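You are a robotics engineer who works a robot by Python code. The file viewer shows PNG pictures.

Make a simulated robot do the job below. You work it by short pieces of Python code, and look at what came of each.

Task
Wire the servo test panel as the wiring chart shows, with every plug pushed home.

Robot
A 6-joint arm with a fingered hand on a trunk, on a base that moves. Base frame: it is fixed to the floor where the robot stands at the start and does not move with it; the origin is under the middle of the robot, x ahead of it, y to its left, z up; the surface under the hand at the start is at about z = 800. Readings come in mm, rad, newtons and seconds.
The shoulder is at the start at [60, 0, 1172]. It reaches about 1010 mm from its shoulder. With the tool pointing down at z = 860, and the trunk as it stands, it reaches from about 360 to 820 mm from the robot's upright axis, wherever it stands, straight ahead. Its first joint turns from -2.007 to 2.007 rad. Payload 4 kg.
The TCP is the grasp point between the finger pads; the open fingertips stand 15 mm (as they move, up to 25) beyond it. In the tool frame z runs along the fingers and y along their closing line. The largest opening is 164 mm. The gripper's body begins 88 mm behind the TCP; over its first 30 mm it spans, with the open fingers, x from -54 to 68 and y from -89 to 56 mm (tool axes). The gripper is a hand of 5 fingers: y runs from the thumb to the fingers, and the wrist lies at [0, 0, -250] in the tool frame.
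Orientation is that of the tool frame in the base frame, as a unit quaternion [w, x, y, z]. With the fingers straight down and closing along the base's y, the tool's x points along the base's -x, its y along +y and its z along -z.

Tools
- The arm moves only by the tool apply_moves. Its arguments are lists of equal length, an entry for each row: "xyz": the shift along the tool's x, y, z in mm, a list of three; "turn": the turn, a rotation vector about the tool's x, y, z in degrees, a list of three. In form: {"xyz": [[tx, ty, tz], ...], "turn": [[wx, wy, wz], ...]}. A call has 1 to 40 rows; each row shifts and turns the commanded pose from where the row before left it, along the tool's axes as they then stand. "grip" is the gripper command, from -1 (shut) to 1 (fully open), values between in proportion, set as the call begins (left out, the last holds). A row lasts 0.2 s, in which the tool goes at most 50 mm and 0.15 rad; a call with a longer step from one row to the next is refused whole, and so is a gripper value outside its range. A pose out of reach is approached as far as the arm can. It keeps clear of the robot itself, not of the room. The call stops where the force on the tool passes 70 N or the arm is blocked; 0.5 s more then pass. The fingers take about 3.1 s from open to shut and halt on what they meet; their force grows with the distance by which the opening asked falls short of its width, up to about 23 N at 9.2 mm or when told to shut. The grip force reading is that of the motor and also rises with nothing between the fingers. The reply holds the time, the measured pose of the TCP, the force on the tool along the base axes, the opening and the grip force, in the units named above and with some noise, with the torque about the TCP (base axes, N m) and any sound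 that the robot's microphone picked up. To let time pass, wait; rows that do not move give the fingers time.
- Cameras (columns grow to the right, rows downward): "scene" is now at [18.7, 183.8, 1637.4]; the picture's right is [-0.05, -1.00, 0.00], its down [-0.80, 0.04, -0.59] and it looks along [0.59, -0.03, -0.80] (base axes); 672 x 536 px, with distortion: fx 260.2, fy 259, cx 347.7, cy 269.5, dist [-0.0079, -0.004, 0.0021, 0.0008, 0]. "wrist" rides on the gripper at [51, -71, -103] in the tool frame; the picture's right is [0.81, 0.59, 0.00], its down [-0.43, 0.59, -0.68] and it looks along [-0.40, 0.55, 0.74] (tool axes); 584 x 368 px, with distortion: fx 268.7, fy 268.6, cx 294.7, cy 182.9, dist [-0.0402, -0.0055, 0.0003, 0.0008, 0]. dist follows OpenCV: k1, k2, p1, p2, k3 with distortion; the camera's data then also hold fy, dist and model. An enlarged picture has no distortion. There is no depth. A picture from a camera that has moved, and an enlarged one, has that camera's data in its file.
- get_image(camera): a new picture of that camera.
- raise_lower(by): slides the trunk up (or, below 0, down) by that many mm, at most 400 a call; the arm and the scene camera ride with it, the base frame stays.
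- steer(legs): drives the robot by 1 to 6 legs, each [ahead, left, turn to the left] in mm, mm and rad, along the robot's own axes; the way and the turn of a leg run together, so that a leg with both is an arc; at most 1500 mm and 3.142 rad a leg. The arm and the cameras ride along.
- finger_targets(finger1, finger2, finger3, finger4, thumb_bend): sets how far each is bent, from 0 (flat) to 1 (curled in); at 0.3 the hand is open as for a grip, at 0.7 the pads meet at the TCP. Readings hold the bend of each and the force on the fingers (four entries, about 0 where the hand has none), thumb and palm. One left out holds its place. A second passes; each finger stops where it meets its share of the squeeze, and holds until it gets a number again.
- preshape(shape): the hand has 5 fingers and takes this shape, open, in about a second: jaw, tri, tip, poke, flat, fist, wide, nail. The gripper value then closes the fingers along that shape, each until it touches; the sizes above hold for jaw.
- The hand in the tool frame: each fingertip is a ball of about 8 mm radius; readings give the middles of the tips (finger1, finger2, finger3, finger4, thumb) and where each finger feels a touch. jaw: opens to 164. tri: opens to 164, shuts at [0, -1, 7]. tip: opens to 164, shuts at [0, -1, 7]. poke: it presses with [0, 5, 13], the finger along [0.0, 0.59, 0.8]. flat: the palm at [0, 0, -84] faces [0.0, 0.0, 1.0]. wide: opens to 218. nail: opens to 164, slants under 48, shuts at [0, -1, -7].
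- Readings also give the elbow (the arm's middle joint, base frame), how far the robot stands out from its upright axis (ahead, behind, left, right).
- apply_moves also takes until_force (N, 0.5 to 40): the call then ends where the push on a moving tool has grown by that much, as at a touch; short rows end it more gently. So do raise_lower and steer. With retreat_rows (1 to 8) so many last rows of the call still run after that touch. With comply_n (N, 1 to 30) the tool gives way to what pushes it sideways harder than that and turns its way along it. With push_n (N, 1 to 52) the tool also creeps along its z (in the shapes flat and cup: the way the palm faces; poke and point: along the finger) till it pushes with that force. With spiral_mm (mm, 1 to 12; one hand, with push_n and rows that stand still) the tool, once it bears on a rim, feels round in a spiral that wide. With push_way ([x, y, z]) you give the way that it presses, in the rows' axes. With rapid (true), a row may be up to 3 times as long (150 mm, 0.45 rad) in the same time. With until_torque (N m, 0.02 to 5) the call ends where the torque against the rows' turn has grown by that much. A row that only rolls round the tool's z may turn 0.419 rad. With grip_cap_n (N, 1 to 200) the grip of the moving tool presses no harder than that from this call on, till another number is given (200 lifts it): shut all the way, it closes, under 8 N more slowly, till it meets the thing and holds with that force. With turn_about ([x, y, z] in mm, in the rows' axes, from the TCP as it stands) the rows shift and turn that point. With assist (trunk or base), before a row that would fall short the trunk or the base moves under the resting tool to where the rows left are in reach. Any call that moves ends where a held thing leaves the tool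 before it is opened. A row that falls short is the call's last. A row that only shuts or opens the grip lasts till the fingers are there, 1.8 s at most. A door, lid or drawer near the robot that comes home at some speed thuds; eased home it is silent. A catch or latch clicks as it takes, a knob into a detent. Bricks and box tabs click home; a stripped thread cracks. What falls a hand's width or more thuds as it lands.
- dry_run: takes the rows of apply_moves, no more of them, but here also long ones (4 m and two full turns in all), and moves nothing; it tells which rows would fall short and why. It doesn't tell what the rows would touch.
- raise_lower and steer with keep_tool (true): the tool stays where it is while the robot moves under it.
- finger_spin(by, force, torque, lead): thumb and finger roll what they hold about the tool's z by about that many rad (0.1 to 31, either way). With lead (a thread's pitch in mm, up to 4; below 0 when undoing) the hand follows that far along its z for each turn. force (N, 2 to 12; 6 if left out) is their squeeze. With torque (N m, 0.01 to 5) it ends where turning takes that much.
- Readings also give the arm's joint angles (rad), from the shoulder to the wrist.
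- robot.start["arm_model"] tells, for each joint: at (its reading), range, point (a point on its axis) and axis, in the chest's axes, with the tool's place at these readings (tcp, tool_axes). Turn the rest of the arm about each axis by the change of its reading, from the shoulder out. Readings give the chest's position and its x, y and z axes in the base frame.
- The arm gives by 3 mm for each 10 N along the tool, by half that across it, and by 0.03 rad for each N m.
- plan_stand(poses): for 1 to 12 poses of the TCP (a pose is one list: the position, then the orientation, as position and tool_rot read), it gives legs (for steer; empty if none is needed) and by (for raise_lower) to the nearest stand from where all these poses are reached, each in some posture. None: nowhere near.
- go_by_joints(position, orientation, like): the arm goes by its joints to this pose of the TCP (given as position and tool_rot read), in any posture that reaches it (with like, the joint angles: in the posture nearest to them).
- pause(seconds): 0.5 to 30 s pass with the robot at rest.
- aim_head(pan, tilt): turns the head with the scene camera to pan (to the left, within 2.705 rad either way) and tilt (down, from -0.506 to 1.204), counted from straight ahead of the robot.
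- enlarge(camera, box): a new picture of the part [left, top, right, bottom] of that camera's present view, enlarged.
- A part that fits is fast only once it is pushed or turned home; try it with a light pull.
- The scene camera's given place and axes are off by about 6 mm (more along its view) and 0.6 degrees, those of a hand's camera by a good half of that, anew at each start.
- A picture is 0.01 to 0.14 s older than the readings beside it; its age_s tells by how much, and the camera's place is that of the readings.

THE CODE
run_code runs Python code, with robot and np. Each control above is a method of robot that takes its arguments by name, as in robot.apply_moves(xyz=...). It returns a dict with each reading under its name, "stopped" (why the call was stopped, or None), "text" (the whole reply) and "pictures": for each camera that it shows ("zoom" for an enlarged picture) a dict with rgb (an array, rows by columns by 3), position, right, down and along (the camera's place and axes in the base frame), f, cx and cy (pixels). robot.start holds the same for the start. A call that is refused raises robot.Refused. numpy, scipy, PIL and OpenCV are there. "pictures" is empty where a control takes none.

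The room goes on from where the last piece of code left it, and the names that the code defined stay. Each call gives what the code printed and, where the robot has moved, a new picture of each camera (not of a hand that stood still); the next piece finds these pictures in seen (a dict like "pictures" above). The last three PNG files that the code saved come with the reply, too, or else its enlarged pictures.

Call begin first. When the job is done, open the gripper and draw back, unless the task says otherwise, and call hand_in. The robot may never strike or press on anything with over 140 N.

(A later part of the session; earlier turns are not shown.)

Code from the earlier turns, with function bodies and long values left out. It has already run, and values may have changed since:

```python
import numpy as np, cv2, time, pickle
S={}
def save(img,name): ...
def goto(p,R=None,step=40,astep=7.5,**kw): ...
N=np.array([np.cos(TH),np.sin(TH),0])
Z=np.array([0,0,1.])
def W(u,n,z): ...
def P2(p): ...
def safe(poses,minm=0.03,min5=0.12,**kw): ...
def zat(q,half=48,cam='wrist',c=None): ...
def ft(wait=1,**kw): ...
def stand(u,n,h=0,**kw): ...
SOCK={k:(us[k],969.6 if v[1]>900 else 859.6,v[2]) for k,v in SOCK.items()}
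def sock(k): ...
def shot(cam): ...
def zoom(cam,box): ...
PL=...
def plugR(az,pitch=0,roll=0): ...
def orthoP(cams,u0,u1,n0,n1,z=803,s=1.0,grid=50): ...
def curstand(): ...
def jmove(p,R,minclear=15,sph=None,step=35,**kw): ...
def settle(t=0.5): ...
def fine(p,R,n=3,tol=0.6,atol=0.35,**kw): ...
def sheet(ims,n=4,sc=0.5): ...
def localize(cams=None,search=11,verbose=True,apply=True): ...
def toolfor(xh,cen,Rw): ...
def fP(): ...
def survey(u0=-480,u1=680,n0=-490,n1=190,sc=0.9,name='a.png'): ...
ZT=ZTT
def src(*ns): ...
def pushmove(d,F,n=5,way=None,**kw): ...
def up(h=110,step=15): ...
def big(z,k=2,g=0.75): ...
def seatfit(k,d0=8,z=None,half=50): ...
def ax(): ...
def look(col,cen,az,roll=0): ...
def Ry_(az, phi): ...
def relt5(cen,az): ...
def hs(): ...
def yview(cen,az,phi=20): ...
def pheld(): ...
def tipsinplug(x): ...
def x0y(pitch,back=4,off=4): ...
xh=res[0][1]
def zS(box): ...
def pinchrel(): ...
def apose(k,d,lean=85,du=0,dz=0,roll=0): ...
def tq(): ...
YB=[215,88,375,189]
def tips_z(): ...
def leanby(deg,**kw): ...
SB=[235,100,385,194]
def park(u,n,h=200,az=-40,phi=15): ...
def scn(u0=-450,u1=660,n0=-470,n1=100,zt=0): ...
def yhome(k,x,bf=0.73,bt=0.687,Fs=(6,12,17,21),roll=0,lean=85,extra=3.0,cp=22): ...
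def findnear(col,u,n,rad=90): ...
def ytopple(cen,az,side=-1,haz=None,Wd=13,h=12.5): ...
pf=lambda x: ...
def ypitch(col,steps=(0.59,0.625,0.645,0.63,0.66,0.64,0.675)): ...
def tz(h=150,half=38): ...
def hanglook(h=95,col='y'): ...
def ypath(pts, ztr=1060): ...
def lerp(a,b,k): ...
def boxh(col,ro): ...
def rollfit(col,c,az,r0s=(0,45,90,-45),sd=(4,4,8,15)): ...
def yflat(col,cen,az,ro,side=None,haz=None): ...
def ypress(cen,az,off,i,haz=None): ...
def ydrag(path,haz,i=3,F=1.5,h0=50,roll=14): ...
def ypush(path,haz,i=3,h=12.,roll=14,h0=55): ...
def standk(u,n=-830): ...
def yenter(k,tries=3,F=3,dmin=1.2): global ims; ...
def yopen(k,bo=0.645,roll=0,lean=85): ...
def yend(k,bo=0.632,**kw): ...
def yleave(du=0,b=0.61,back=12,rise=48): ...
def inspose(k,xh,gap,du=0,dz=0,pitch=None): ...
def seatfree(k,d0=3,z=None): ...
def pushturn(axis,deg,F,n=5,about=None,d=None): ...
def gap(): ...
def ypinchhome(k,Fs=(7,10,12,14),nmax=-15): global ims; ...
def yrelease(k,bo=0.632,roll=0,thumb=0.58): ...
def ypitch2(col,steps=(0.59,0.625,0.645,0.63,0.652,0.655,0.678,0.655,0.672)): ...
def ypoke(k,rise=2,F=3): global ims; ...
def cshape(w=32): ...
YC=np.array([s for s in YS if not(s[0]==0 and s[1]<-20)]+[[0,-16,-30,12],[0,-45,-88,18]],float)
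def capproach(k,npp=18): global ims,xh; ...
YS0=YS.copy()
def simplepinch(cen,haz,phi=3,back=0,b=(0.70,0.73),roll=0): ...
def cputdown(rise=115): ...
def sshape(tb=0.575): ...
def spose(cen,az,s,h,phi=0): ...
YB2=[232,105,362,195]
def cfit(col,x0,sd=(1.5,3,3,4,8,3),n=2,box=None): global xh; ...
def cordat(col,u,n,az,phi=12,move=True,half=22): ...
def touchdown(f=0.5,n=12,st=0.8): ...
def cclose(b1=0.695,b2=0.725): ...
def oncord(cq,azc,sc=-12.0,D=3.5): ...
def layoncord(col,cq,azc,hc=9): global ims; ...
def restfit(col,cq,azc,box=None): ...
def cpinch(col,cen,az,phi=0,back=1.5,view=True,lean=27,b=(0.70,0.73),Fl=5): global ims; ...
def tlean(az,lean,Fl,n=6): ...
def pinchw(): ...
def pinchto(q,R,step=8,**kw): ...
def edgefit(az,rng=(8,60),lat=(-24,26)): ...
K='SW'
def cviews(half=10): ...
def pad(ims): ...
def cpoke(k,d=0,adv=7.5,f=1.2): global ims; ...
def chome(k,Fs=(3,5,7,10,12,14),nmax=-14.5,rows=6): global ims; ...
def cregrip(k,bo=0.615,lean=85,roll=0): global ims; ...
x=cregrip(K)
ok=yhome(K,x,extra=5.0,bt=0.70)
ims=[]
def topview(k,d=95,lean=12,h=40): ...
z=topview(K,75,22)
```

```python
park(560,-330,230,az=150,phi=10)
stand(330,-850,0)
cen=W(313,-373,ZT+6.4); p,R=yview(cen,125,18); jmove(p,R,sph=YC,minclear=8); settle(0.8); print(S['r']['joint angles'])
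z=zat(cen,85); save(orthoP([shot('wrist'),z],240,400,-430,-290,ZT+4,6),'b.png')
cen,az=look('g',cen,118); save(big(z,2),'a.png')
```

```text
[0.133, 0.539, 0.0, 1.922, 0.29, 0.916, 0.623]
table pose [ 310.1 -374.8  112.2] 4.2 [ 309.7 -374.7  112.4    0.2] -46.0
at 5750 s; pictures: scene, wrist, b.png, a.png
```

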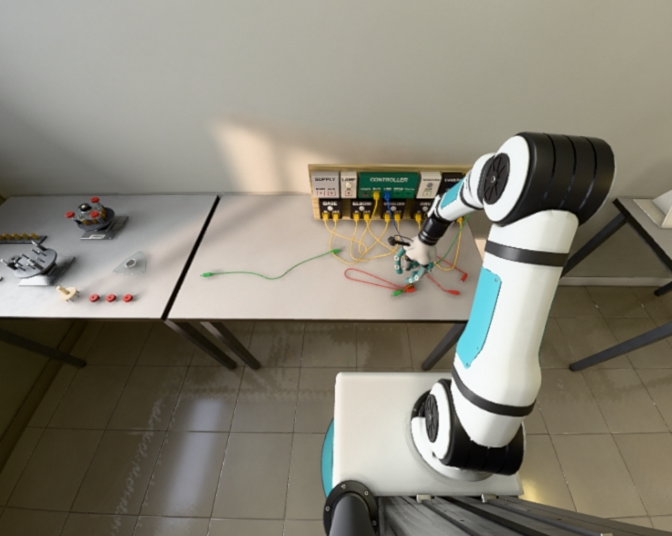

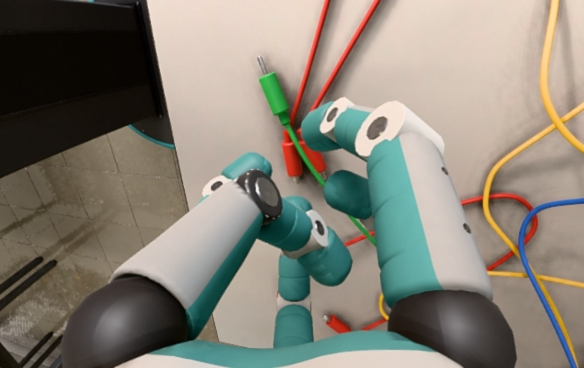

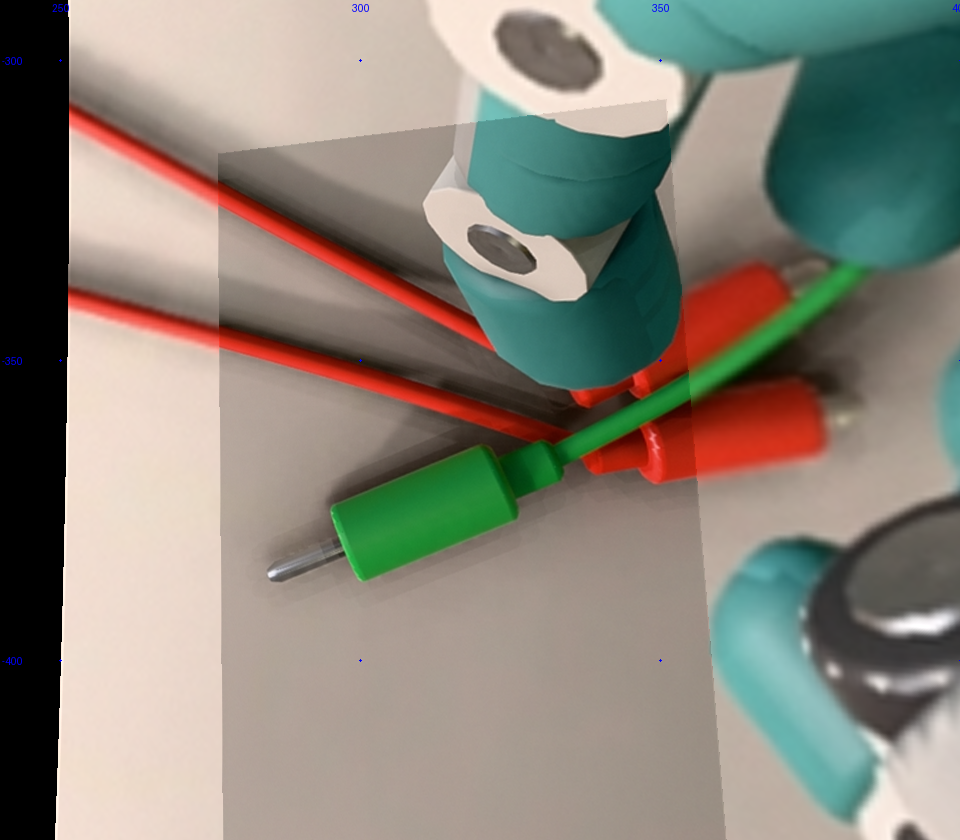

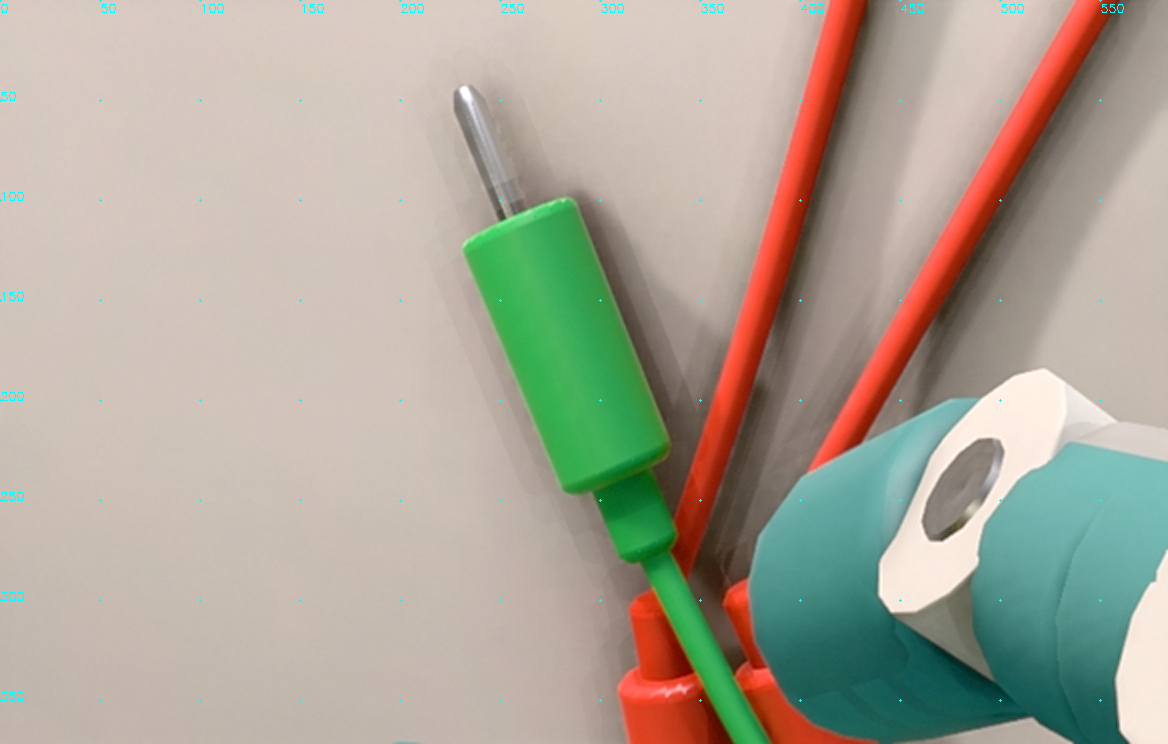

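```python
cq,azc=cordat('r',294,-351,163,move=False,half=10); ims=[]
try:
    ok=cpinch('g',cen,az,back=-1.0,view=False,lean=0); print(ok)
    if ok and layoncord('g',cq,azc,hc=8):
        cen,az,tl=restfit('g',cq,azc); ims.append(S['ov'])
except Exception as e: print('EXC',e)
sheet(ims,2,1)
```

```text
cord [ 293.9 -351.1] normal az 163.8 width 3.8
down [[0.5, -15.1, 9.1], [1.9, 17.0, 9.6]] [0.1, 0.0, 0.0, 0.1, 0.1, 0.0] [0.1 0.7 0.2]
shut [[0.0, -11.0, 11.0], [-0.1, 11.7, 10.9]] [-0.4  7.4 -1.2] [8.8, 0.0, 0.0, 12.4, 0.1, 0.0] 22.7
shut [[1.2, -11.5, 10.0], [1.7, 12.6, 10.2]] [-1.6  5.2 -0.6] [7.0, 0.1, 0.1, 8.2, 0.0, 0.1] 24.1
xh [-0.1  0.7 10.4  1.1  2.2 -0. ] -22.6 [[2.8, -11.7, 2.1], [-19.4, -13.5, 17.8], [-19.0, 14.5, 18.2], [3.7, 12.4, 2.3], [-30.0, 0.6, 49.0]]
b[0.68, 0.68, 0.68, 0.66, 1.0] f[4.7, 0.0, 0.0, 4.7, 0.0] tips[[10.5, -1.3, 6.8], [13.8, 19.1, -8.1], [-14.2, 19.2, -8.5], [-13.1, -1.5, 7.4], [0.7, 28.2, -40.6]] touch[[-5.8, 0.1, 0.8], None, None, [4.4, -1.4, 1.4], None] 23.6
xh [-1.1  1.2  9.6  0.1  6.2 -0. ] -23.6 [[2.2, -11.6, 3.0], [-19.7, -14.8, 15.6], [-19.8, 13.2, 16.0], [2.5, 12.0, 2.4], [-32.2, -1.7, 47.0]]
True
over [ 289. -364.  826.] True 23.3
xh [-1.4  1.3  9.5 -0.4 10.4 -0. ] -26.1 [[2.2, -11.9, 3.1], [-20.5, -15.4, 14.1], [-20.9, 12.6, 14.5], [3.1, 11.4, 1.1], [-35.5, -1.6, 43.5]]
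set [11.9 10.9] [0.  0.9 0.8] 23.6
[0.0, 0.1, 0.0, 0.1, 0.0, 0.0] [-0.1  0.4 -0. ]
rest [ 293.2 -364.4  156.3   19.2    0.1] 15.8 cord at s -12.5 [[293.3, -364.3, 156.1, 19.0, -0.1]]
at 5781 s; pictures: scene, wrist, a.png
```

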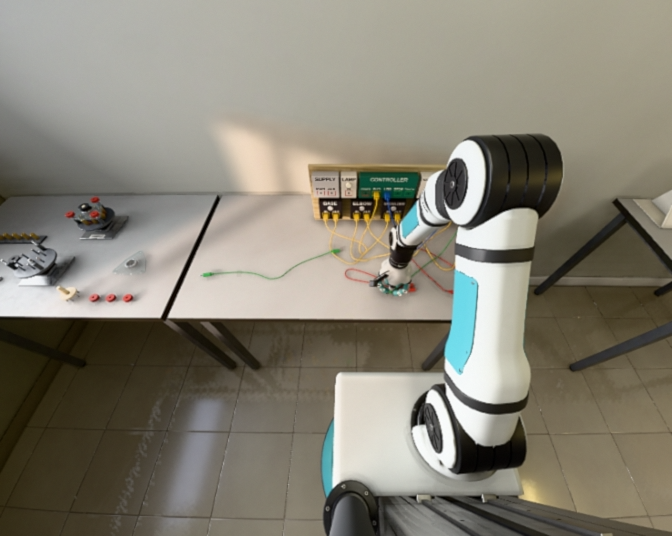

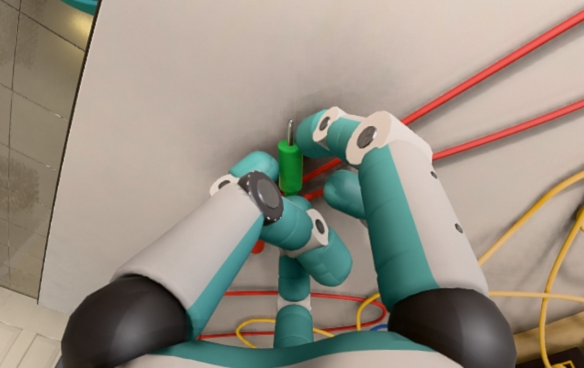

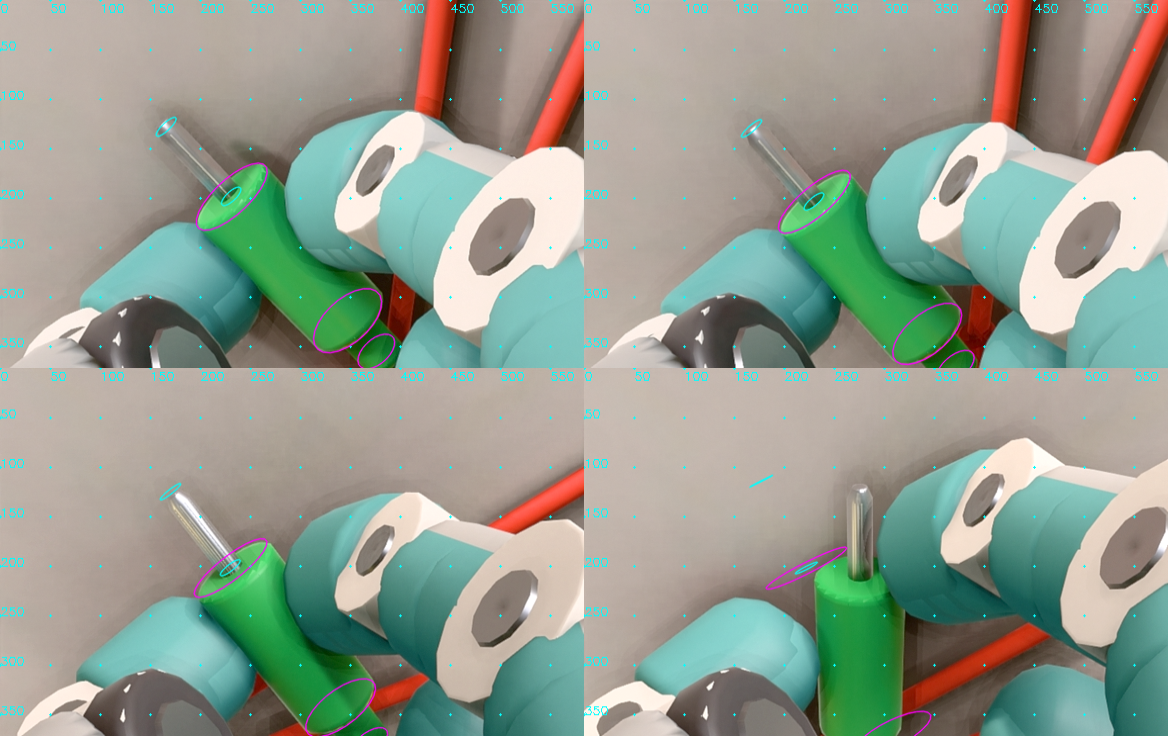

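```python
ft(finger1=0.645,finger4=0.645,wait=0.5); up(35,4)
cen=W(292,-362,ZT+7); p,R=yview(cen,128,18); jmove(p,R,sph=YC,minclear=8); settle(0.8)
z=zat(cen,75); save(orthoP([shot('wrist'),z],240,380,-410,-290,ZT+5,6),'b.png'); save(big(z,2),'a.png')
```

```text
at 5788 s; pictures: scene, wrist, b.png, a.png
```

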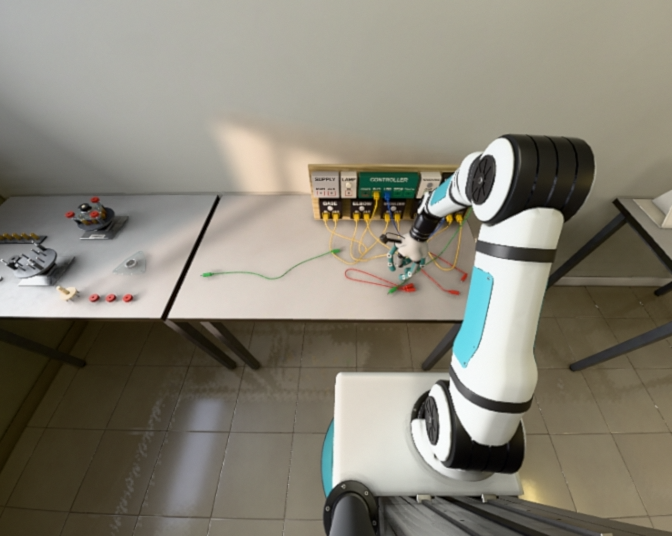

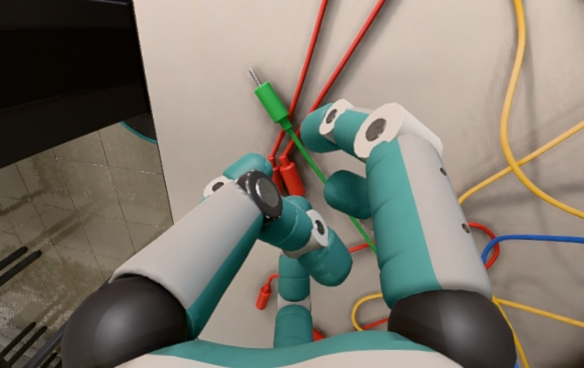

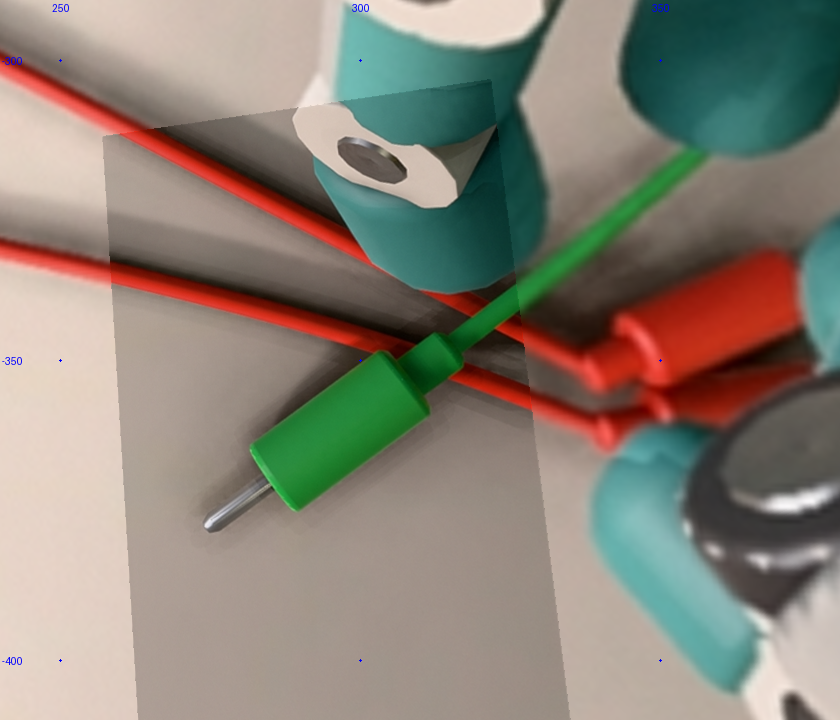

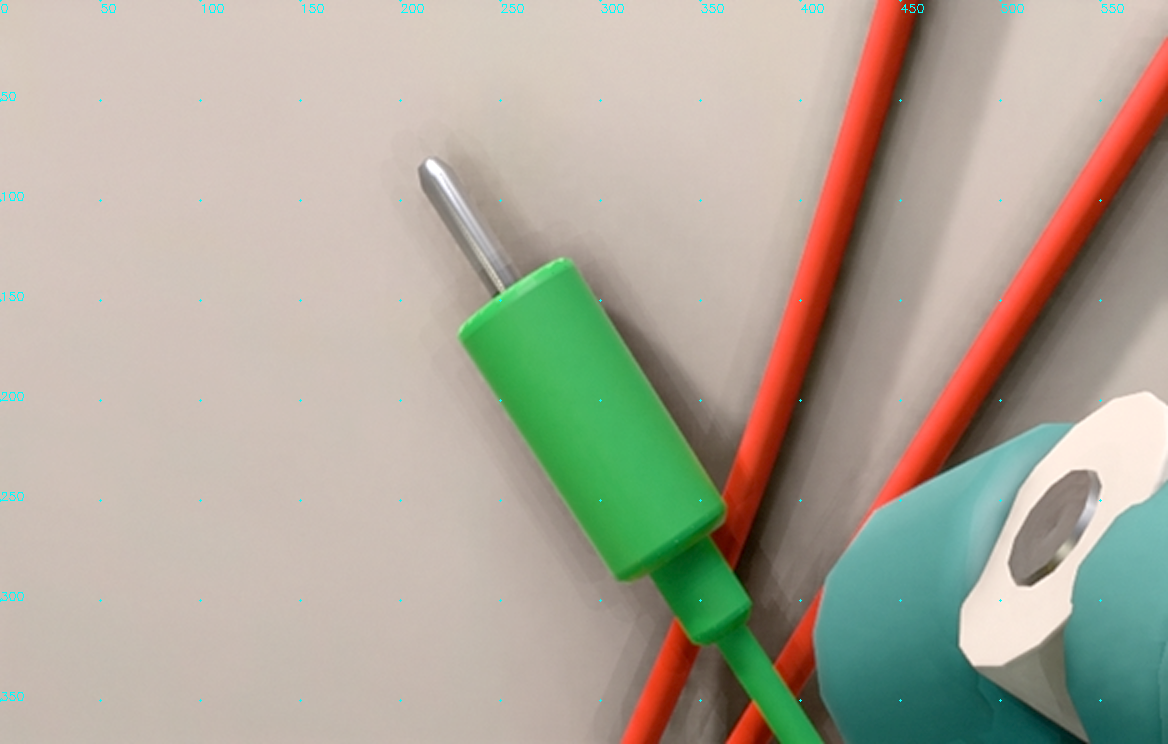

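```python
def cordpress(col,cq,azc,lean=27,F=8,L=8.5,hc=8):
    global ims
    sp=float(np.mean([t[0] for t in tipsinplug(xh)[::3]])); sc=max(-12.,sp-L)
    Rw=plugR(azc,-3); c=cq+Z*3.5-Rw@np.array([sc,0,-6.4]); p,R=toolfor(xh,c,Rw)
    up(5,3); jmove(p+Z*hc,R,sph=YC,step=8,minclear=-3); settle(); print('over',P2(S['p']).round(),pheld(),gap(),'sc',sc)
    if not pheld(): return False
    fine(p+Z*3,R,n=3,tol=0.7,step=2); touchdown(0.8,9); print('set',tips_z()[[0,3]].round(1),fP(),gap()); ims.append(zoom('wrist',YB2)['rgb'])
    az=azc-xh[3]; tlean(az,lean*0.5,F*0.8,6); tlean(az,lean,F,7); ims.append(zoom('wrist',YB2)['rgb'])
    up(12,2); settle(); print(hs(),gap())
    if not pheld(): return False
    ims.append(cfit(col,x0y(lean,-sp,1.5),sd=(1.5,2,2,4,7,3),box=YB)); return True
cen,az=look('g',W(296,-362,ZT+6.4),127)
cq,azc=cordat('r',288,-347,163,move=False,half=9); ims=[]
try:
    ok=cpinch('g',cen,az,back=1.5,view=False,lean=0); print(ok)
    if ok: ok=cordpress('g',cq,azc); print(ok)
except Exception as e: print('EXC',e)
sheet(ims,2,1)
```

```text
table pose [ 296.2 -361.3  126.4] 3.4 [ 295.9 -361.4  126.5   -0. ] -48.1
cord [ 288.1 -343.1] normal az 163.9 width 3.9
down [[-0.1, -15.4, 12.3], [0.2, 14.7, 11.0]] [0.1, 0.0, 0.0, 0.1, 0.1, 0.0] [-0.5  2.   0.5]
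EXC not on table
Traceback (most recent call last):
  File "code402", line 18, in <module>
    sheet(ims,2,1)
    ~~~~~^^^^^^^^^
  File "code65", line 15, in sheet
    save(np.vstack([np.hstack(ims[i:i+n]) for i in range(0,len(ims),n)]),'a.png')
         ~~~~~~~~~^^^^^^^^^^^^^^^^^^^^^^^^^^^^^^^^^^^^^^^^^^^^^^^^^^^^^^
ValueError: need at least one array to concatenate
at 5795 s; pictures: scene, wrist, 6946_zoom.png, 6948_zoom.png
```

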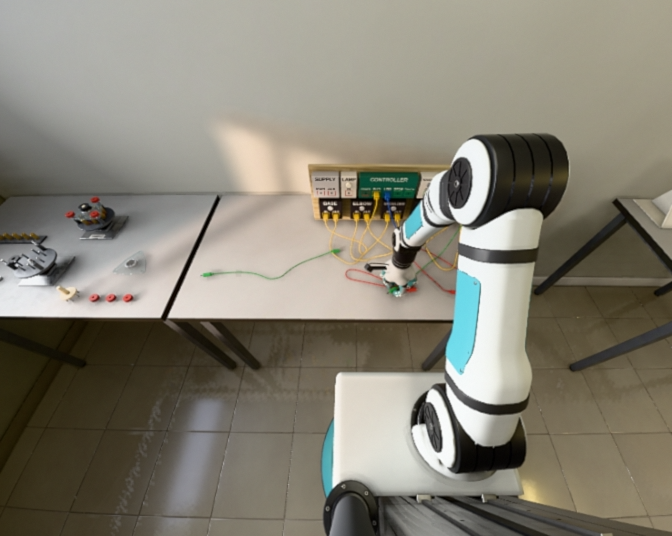

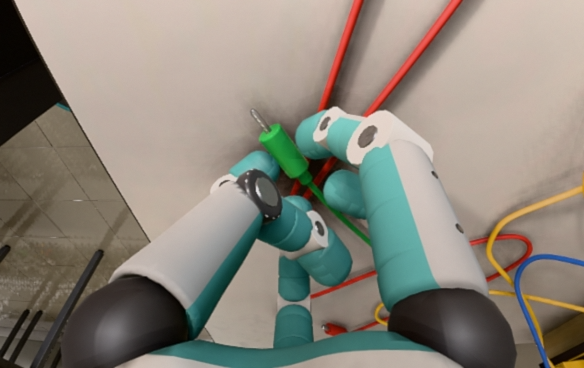

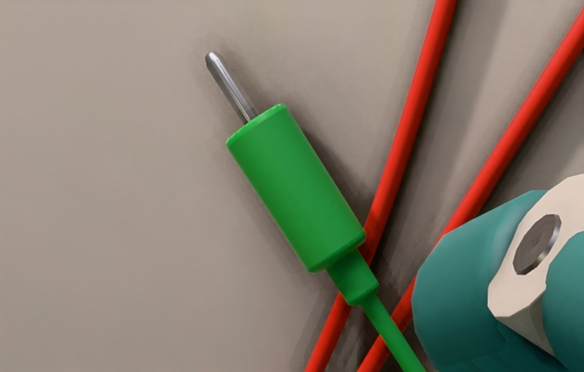

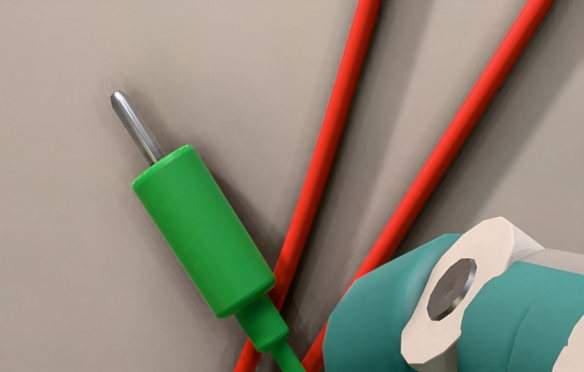

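```python
def cshut(col,cen,az,back,phi=0,b=(0.70,0.73)):
    global ims
    touchdown(); print('down',relt5(cen,az)[::3],S['r']['finger forces'],fP())
    if tips_z()[[0,3]].mean()>11.3 or max(S['r']['finger forces'][1:3])>0.8: raise Exception('not on table')
    if fP()[1]>1.5: goto(S['p']+Z*0.5); settle(0.5)
    for x in b:
        ft(finger1=x,finger4=x,wait=0.5); print('shut',relt5(cen,az)[::3],fP(),S['r']['finger forces'],gap())
    up(9,3); settle(); print(hs(),gap())
    if not pheld(): return False
    ims.append(cfit(col,x0y(phi+3,back,2.5),sd=(1.5,2.5,2,4,4,3),box=YB)); return True
goto(S['p']+Z*3); settle(0.5); goto(S['p']+plugR(az)[:,0]*2.5+plugR(az)[:,1]*1.0); settle(0.5); ims=[]
try:
    ok=cshut('g',cen,az,-1.5); print(ok)
    if ok: ok=cordpress('g',cq,azc); print(ok)
except Exception as e: print('EXC',e)
if ims: sheet(ims,2,1)
```

```text
down [[1.2, -14.8, 11.2], [2.3, 15.9, 10.8]] [0.0, 0.0, 0.1, 1.4, 0.0, 0.0] [-0.3  1.  -0.1]
shut [[-0.1, -8.7, 9.5], [-0.2, 13.4, 9.6]] [ 0.5  9.2 -2.2] [9.0, 0.0, 0.0, 13.0, 0.0, 0.0] 22.1
shut [[-1.0, -11.8, 8.6], [-0.5, 12.1, 8.9]] [ 0.   7.6 -2.5] [5.3, 0.0, 0.1, 10.1, 0.1, 0.1] 23.9
b[0.67, 0.68, 0.68, 0.67, 1.0] f[3.7, 0.1, 0.0, 3.7, 0.1] tips[[11.4, -2.2, 9.0], [13.8, 19.1, -8.1], [-14.2, 19.2, -8.5], [-12.0, -1.5, 7.8], [0.6, 28.7, -40.4]] touch[[-5.4, -0.1, 0.2], None, None, [6.0, -1.2, 1.6], None] 23.4
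xh [-0.4 -0.6 12.8  0.   3.3  0. ] -21.9 [[1.3, -11.8, 3.9], [-20.9, -14.2, 19.8], [-21.0, 13.8, 20.2], [0.6, 11.6, 5.1], [-32.3, -1.0, 51.5]]
True
over [ 286. -350.  830.] True 23.4 sc -7.55
set [ 9.1 10.3] [-0.   1.  -0.5] 23.4
leaned 13.5 None [11.1 20.2 20.5 10.7 49.3] [-0.5  4.7 -0.1] [7.2, 0.0, 0.1, 4.1, 0.0, 0.0] 24.6
leaned 27 stopped in row 3: the held thing left the tool; the commanded pose is now the measured one [10.8 19.9 20.1 11.4 47.9] [-0.2  0.4  0.1] [3.6, 0.0, 0.1, 3.5, 0.0, 0.0] 22.7
b[0.68, 0.68, 0.68, 0.69, 1.0] f[3.6, 0.0, 0.0, 3.5, 0.1] tips[[11.5, -1.1, 6.9], [13.8, 19.1, -8.1], [-14.2, 19.2, -8.5], [-11.2, -0.7, 6.0], [0.0, 28.8, -40.3]] touch[[-4.3, 0.7, 0.7], None, None, [5.7, 0.9, 2.3], None] 22.7
xh [-0.2  2.2 10.3  2.9 25.8 -0. ] -25.3 [[0.9, -11.7, 4.5], [-23.9, -12.8, 9.2], [-22.8, 15.2, 9.5], [1.3, 11.0, 5.1], [-45.9, 2.2, 34.0]]
True
at 5830 s; pictures: scene, wrist, a.png
```

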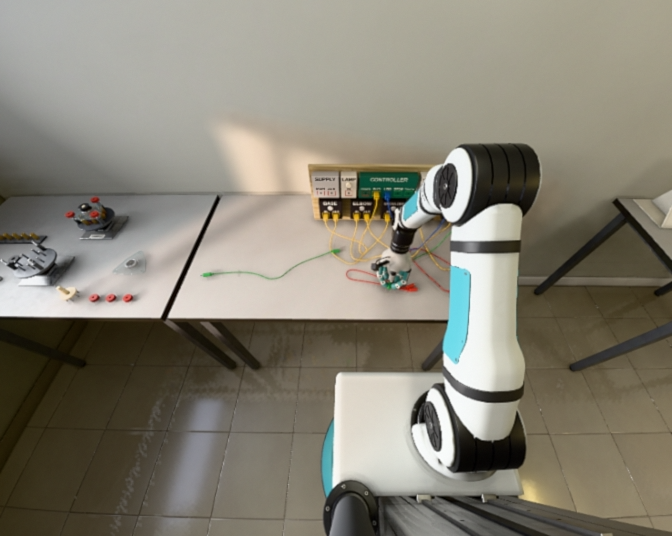

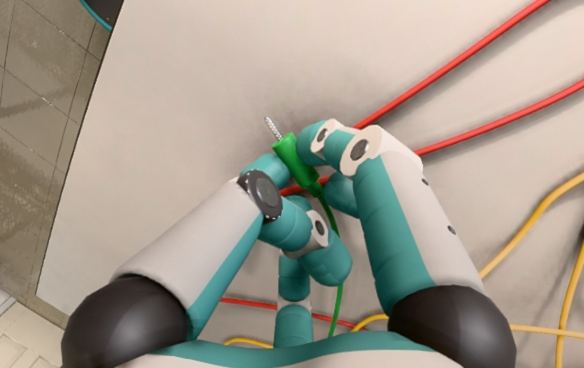

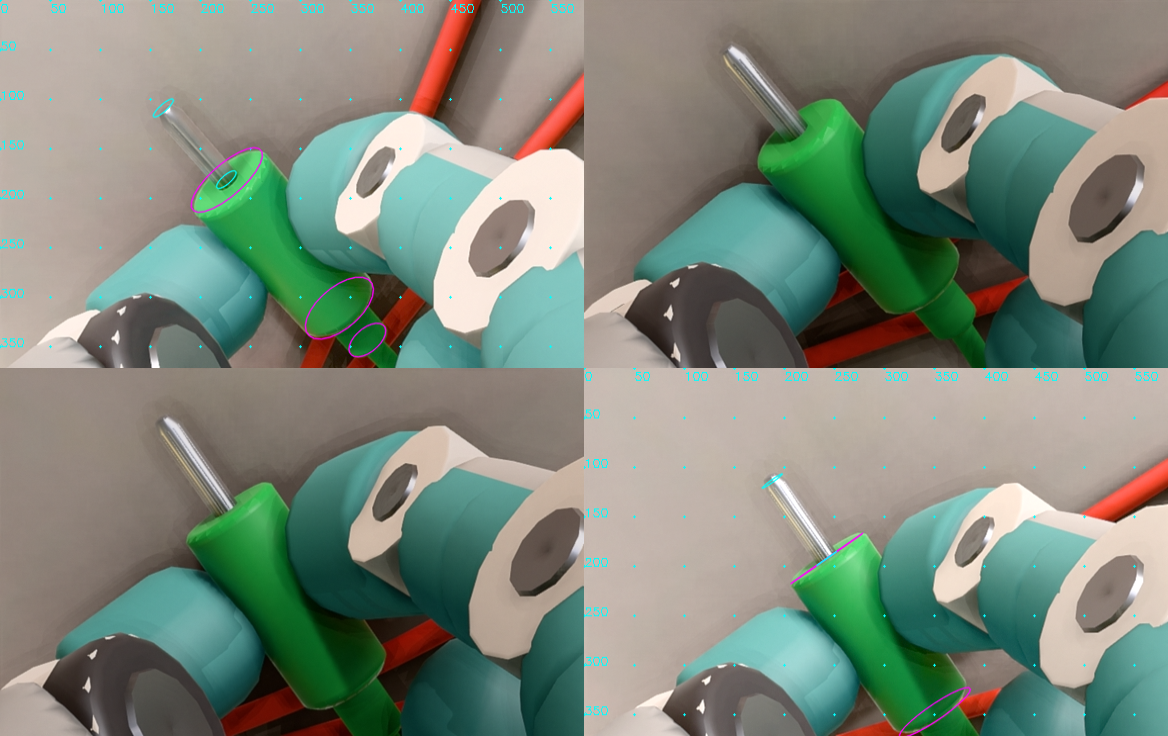

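```python
K='STOP'
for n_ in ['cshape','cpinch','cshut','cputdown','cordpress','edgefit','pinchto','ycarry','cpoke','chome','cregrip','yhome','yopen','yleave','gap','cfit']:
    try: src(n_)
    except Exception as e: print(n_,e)
```

```text
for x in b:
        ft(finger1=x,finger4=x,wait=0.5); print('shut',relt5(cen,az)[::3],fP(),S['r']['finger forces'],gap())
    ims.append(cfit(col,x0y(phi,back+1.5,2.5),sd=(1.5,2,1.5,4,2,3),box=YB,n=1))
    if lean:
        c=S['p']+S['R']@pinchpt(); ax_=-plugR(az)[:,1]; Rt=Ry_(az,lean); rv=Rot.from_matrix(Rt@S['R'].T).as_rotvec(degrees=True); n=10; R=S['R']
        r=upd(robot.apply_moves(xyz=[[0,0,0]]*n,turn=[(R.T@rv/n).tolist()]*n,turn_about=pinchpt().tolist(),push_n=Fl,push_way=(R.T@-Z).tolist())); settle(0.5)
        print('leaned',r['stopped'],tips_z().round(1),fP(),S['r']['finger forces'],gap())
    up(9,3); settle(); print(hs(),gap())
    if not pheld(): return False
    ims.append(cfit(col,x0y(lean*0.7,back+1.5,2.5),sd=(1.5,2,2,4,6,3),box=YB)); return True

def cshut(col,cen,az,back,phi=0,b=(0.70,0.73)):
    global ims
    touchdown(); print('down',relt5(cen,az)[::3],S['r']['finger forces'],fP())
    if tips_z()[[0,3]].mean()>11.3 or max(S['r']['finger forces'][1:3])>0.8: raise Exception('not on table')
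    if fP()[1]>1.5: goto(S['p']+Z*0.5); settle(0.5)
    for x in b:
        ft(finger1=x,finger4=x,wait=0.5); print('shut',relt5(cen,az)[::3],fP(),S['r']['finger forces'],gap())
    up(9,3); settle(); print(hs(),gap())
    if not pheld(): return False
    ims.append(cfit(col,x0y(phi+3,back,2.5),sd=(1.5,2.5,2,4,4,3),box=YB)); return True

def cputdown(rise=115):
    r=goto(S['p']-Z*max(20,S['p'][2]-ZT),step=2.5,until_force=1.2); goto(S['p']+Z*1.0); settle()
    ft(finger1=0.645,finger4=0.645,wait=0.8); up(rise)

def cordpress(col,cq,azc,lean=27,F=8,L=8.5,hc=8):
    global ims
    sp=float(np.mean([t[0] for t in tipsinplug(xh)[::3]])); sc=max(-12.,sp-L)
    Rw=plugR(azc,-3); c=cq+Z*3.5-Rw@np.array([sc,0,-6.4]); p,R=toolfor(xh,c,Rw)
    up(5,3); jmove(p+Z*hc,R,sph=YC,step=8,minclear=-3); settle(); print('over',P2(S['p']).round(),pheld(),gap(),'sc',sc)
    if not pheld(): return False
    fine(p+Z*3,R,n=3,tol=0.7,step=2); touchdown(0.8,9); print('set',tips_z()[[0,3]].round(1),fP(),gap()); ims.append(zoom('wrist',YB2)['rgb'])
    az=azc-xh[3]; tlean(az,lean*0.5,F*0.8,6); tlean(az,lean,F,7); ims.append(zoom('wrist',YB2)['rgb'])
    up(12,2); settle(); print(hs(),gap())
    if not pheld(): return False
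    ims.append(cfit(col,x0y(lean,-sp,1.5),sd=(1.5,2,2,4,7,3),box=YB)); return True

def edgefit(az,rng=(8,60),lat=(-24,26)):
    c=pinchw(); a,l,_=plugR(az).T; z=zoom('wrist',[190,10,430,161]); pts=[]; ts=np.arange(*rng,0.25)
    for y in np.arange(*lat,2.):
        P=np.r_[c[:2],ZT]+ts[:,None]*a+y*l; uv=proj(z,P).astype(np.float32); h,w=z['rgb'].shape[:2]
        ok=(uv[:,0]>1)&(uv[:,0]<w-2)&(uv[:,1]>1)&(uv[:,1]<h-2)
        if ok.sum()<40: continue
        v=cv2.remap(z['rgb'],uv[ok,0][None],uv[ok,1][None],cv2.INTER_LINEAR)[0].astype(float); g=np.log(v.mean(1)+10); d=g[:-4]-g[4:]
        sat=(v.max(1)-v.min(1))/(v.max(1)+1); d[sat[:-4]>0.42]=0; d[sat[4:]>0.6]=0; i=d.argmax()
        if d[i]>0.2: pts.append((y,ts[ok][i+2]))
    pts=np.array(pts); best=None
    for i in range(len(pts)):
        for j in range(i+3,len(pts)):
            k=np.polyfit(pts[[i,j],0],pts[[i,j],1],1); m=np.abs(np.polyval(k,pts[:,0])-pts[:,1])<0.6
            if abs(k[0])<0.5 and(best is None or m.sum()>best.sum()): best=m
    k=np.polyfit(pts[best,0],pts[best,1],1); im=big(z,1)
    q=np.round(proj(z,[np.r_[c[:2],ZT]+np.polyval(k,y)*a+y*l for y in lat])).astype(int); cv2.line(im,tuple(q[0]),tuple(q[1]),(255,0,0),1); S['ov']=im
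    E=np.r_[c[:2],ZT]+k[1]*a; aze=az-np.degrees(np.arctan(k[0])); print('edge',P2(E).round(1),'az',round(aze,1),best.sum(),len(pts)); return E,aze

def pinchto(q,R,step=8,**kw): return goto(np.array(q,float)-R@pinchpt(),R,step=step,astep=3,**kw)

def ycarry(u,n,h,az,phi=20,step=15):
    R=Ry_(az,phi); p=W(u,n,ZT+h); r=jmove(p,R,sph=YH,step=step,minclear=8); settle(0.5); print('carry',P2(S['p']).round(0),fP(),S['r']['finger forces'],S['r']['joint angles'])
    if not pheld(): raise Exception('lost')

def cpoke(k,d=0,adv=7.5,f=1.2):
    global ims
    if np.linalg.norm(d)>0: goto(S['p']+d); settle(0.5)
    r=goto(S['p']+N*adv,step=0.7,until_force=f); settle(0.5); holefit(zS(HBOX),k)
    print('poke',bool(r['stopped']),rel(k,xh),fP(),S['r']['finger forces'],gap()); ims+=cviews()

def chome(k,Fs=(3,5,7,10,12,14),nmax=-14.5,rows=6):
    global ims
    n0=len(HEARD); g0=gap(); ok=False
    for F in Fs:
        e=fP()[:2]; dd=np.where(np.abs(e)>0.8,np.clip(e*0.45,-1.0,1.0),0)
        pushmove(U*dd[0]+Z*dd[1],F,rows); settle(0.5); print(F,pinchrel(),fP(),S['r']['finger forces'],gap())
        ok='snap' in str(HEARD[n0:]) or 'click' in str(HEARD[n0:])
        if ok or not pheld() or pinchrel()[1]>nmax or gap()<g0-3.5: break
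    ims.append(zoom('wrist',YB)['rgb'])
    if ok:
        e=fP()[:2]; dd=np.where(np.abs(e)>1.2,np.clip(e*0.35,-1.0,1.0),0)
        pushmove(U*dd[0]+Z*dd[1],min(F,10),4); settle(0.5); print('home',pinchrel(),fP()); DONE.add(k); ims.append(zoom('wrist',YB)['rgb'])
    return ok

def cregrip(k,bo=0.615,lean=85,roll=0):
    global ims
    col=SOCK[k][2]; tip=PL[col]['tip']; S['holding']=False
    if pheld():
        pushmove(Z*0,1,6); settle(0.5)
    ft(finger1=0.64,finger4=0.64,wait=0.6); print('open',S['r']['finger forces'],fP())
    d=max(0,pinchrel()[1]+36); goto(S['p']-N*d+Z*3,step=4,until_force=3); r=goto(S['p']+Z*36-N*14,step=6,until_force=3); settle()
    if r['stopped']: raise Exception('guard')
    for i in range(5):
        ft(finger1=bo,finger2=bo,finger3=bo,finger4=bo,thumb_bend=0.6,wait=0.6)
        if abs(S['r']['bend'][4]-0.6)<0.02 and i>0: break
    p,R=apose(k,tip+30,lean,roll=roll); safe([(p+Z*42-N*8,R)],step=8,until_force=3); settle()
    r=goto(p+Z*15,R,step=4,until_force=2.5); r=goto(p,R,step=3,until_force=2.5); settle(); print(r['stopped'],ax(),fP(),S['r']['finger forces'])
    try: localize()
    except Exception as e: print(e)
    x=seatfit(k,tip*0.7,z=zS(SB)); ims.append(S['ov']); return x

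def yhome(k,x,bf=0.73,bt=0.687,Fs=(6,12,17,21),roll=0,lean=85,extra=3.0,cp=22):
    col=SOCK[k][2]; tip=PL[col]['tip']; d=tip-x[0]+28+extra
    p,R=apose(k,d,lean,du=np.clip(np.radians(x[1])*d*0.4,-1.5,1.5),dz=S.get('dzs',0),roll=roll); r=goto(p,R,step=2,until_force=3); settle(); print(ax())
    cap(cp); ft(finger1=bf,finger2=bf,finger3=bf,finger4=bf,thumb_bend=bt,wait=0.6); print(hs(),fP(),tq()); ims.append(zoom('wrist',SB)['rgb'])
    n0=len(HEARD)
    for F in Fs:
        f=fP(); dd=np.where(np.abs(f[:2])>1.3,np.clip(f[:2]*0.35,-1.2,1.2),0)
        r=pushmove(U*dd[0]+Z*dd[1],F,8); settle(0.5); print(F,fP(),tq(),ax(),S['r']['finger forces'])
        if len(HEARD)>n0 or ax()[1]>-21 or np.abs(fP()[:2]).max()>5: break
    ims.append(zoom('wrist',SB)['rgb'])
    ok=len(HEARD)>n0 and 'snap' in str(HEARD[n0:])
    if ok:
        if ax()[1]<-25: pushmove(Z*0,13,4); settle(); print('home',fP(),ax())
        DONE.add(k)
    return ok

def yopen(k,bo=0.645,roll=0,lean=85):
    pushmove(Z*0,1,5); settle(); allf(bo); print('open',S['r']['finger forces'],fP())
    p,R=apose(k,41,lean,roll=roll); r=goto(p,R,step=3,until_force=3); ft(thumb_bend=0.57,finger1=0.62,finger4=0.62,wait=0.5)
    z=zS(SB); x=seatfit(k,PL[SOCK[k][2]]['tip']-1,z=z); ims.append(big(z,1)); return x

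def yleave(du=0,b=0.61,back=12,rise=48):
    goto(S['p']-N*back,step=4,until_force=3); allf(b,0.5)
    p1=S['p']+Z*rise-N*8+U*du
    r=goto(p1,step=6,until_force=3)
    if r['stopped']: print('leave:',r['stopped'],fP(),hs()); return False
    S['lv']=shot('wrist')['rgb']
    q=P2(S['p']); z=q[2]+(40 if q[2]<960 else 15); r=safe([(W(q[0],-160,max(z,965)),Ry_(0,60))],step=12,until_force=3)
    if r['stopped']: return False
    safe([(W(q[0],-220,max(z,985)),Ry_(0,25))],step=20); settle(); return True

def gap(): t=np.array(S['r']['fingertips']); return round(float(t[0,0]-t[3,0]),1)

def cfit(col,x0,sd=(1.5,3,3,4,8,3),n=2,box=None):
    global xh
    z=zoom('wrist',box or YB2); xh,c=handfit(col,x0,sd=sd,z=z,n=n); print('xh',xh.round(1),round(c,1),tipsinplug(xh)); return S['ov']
at 5830 s; pictures: none, as the robot has not moved
```

```python
settle(0.5); print(hs(),gap(),P2(S['p']),curstand())
save(scn(zt=200),'b.png'); ims=[cfit('green',xh,box=YB),shot('wrist')['rgb']]; sheet(ims,2,1)
print(SOCK['STOP'],PL['green'])
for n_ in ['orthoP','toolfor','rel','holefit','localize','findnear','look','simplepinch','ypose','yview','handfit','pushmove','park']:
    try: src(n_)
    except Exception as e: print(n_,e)
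```

```text
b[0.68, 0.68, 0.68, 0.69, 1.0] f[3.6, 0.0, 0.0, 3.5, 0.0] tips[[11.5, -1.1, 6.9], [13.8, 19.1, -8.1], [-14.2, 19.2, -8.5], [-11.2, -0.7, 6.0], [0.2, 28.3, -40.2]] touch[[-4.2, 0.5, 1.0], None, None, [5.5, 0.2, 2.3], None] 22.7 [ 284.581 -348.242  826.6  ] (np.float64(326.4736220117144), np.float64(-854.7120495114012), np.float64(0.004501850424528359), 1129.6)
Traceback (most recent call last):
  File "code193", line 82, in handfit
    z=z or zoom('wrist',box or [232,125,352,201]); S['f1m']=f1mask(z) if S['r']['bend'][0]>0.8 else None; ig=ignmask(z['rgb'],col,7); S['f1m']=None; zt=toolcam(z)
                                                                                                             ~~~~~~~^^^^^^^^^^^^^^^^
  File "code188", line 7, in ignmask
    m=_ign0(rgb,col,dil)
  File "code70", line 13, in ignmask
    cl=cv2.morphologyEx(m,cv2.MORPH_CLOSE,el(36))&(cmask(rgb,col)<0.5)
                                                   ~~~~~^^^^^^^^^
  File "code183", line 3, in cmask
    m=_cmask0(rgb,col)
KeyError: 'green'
at 5830 s; pictures: scene, wrist, b.png
```

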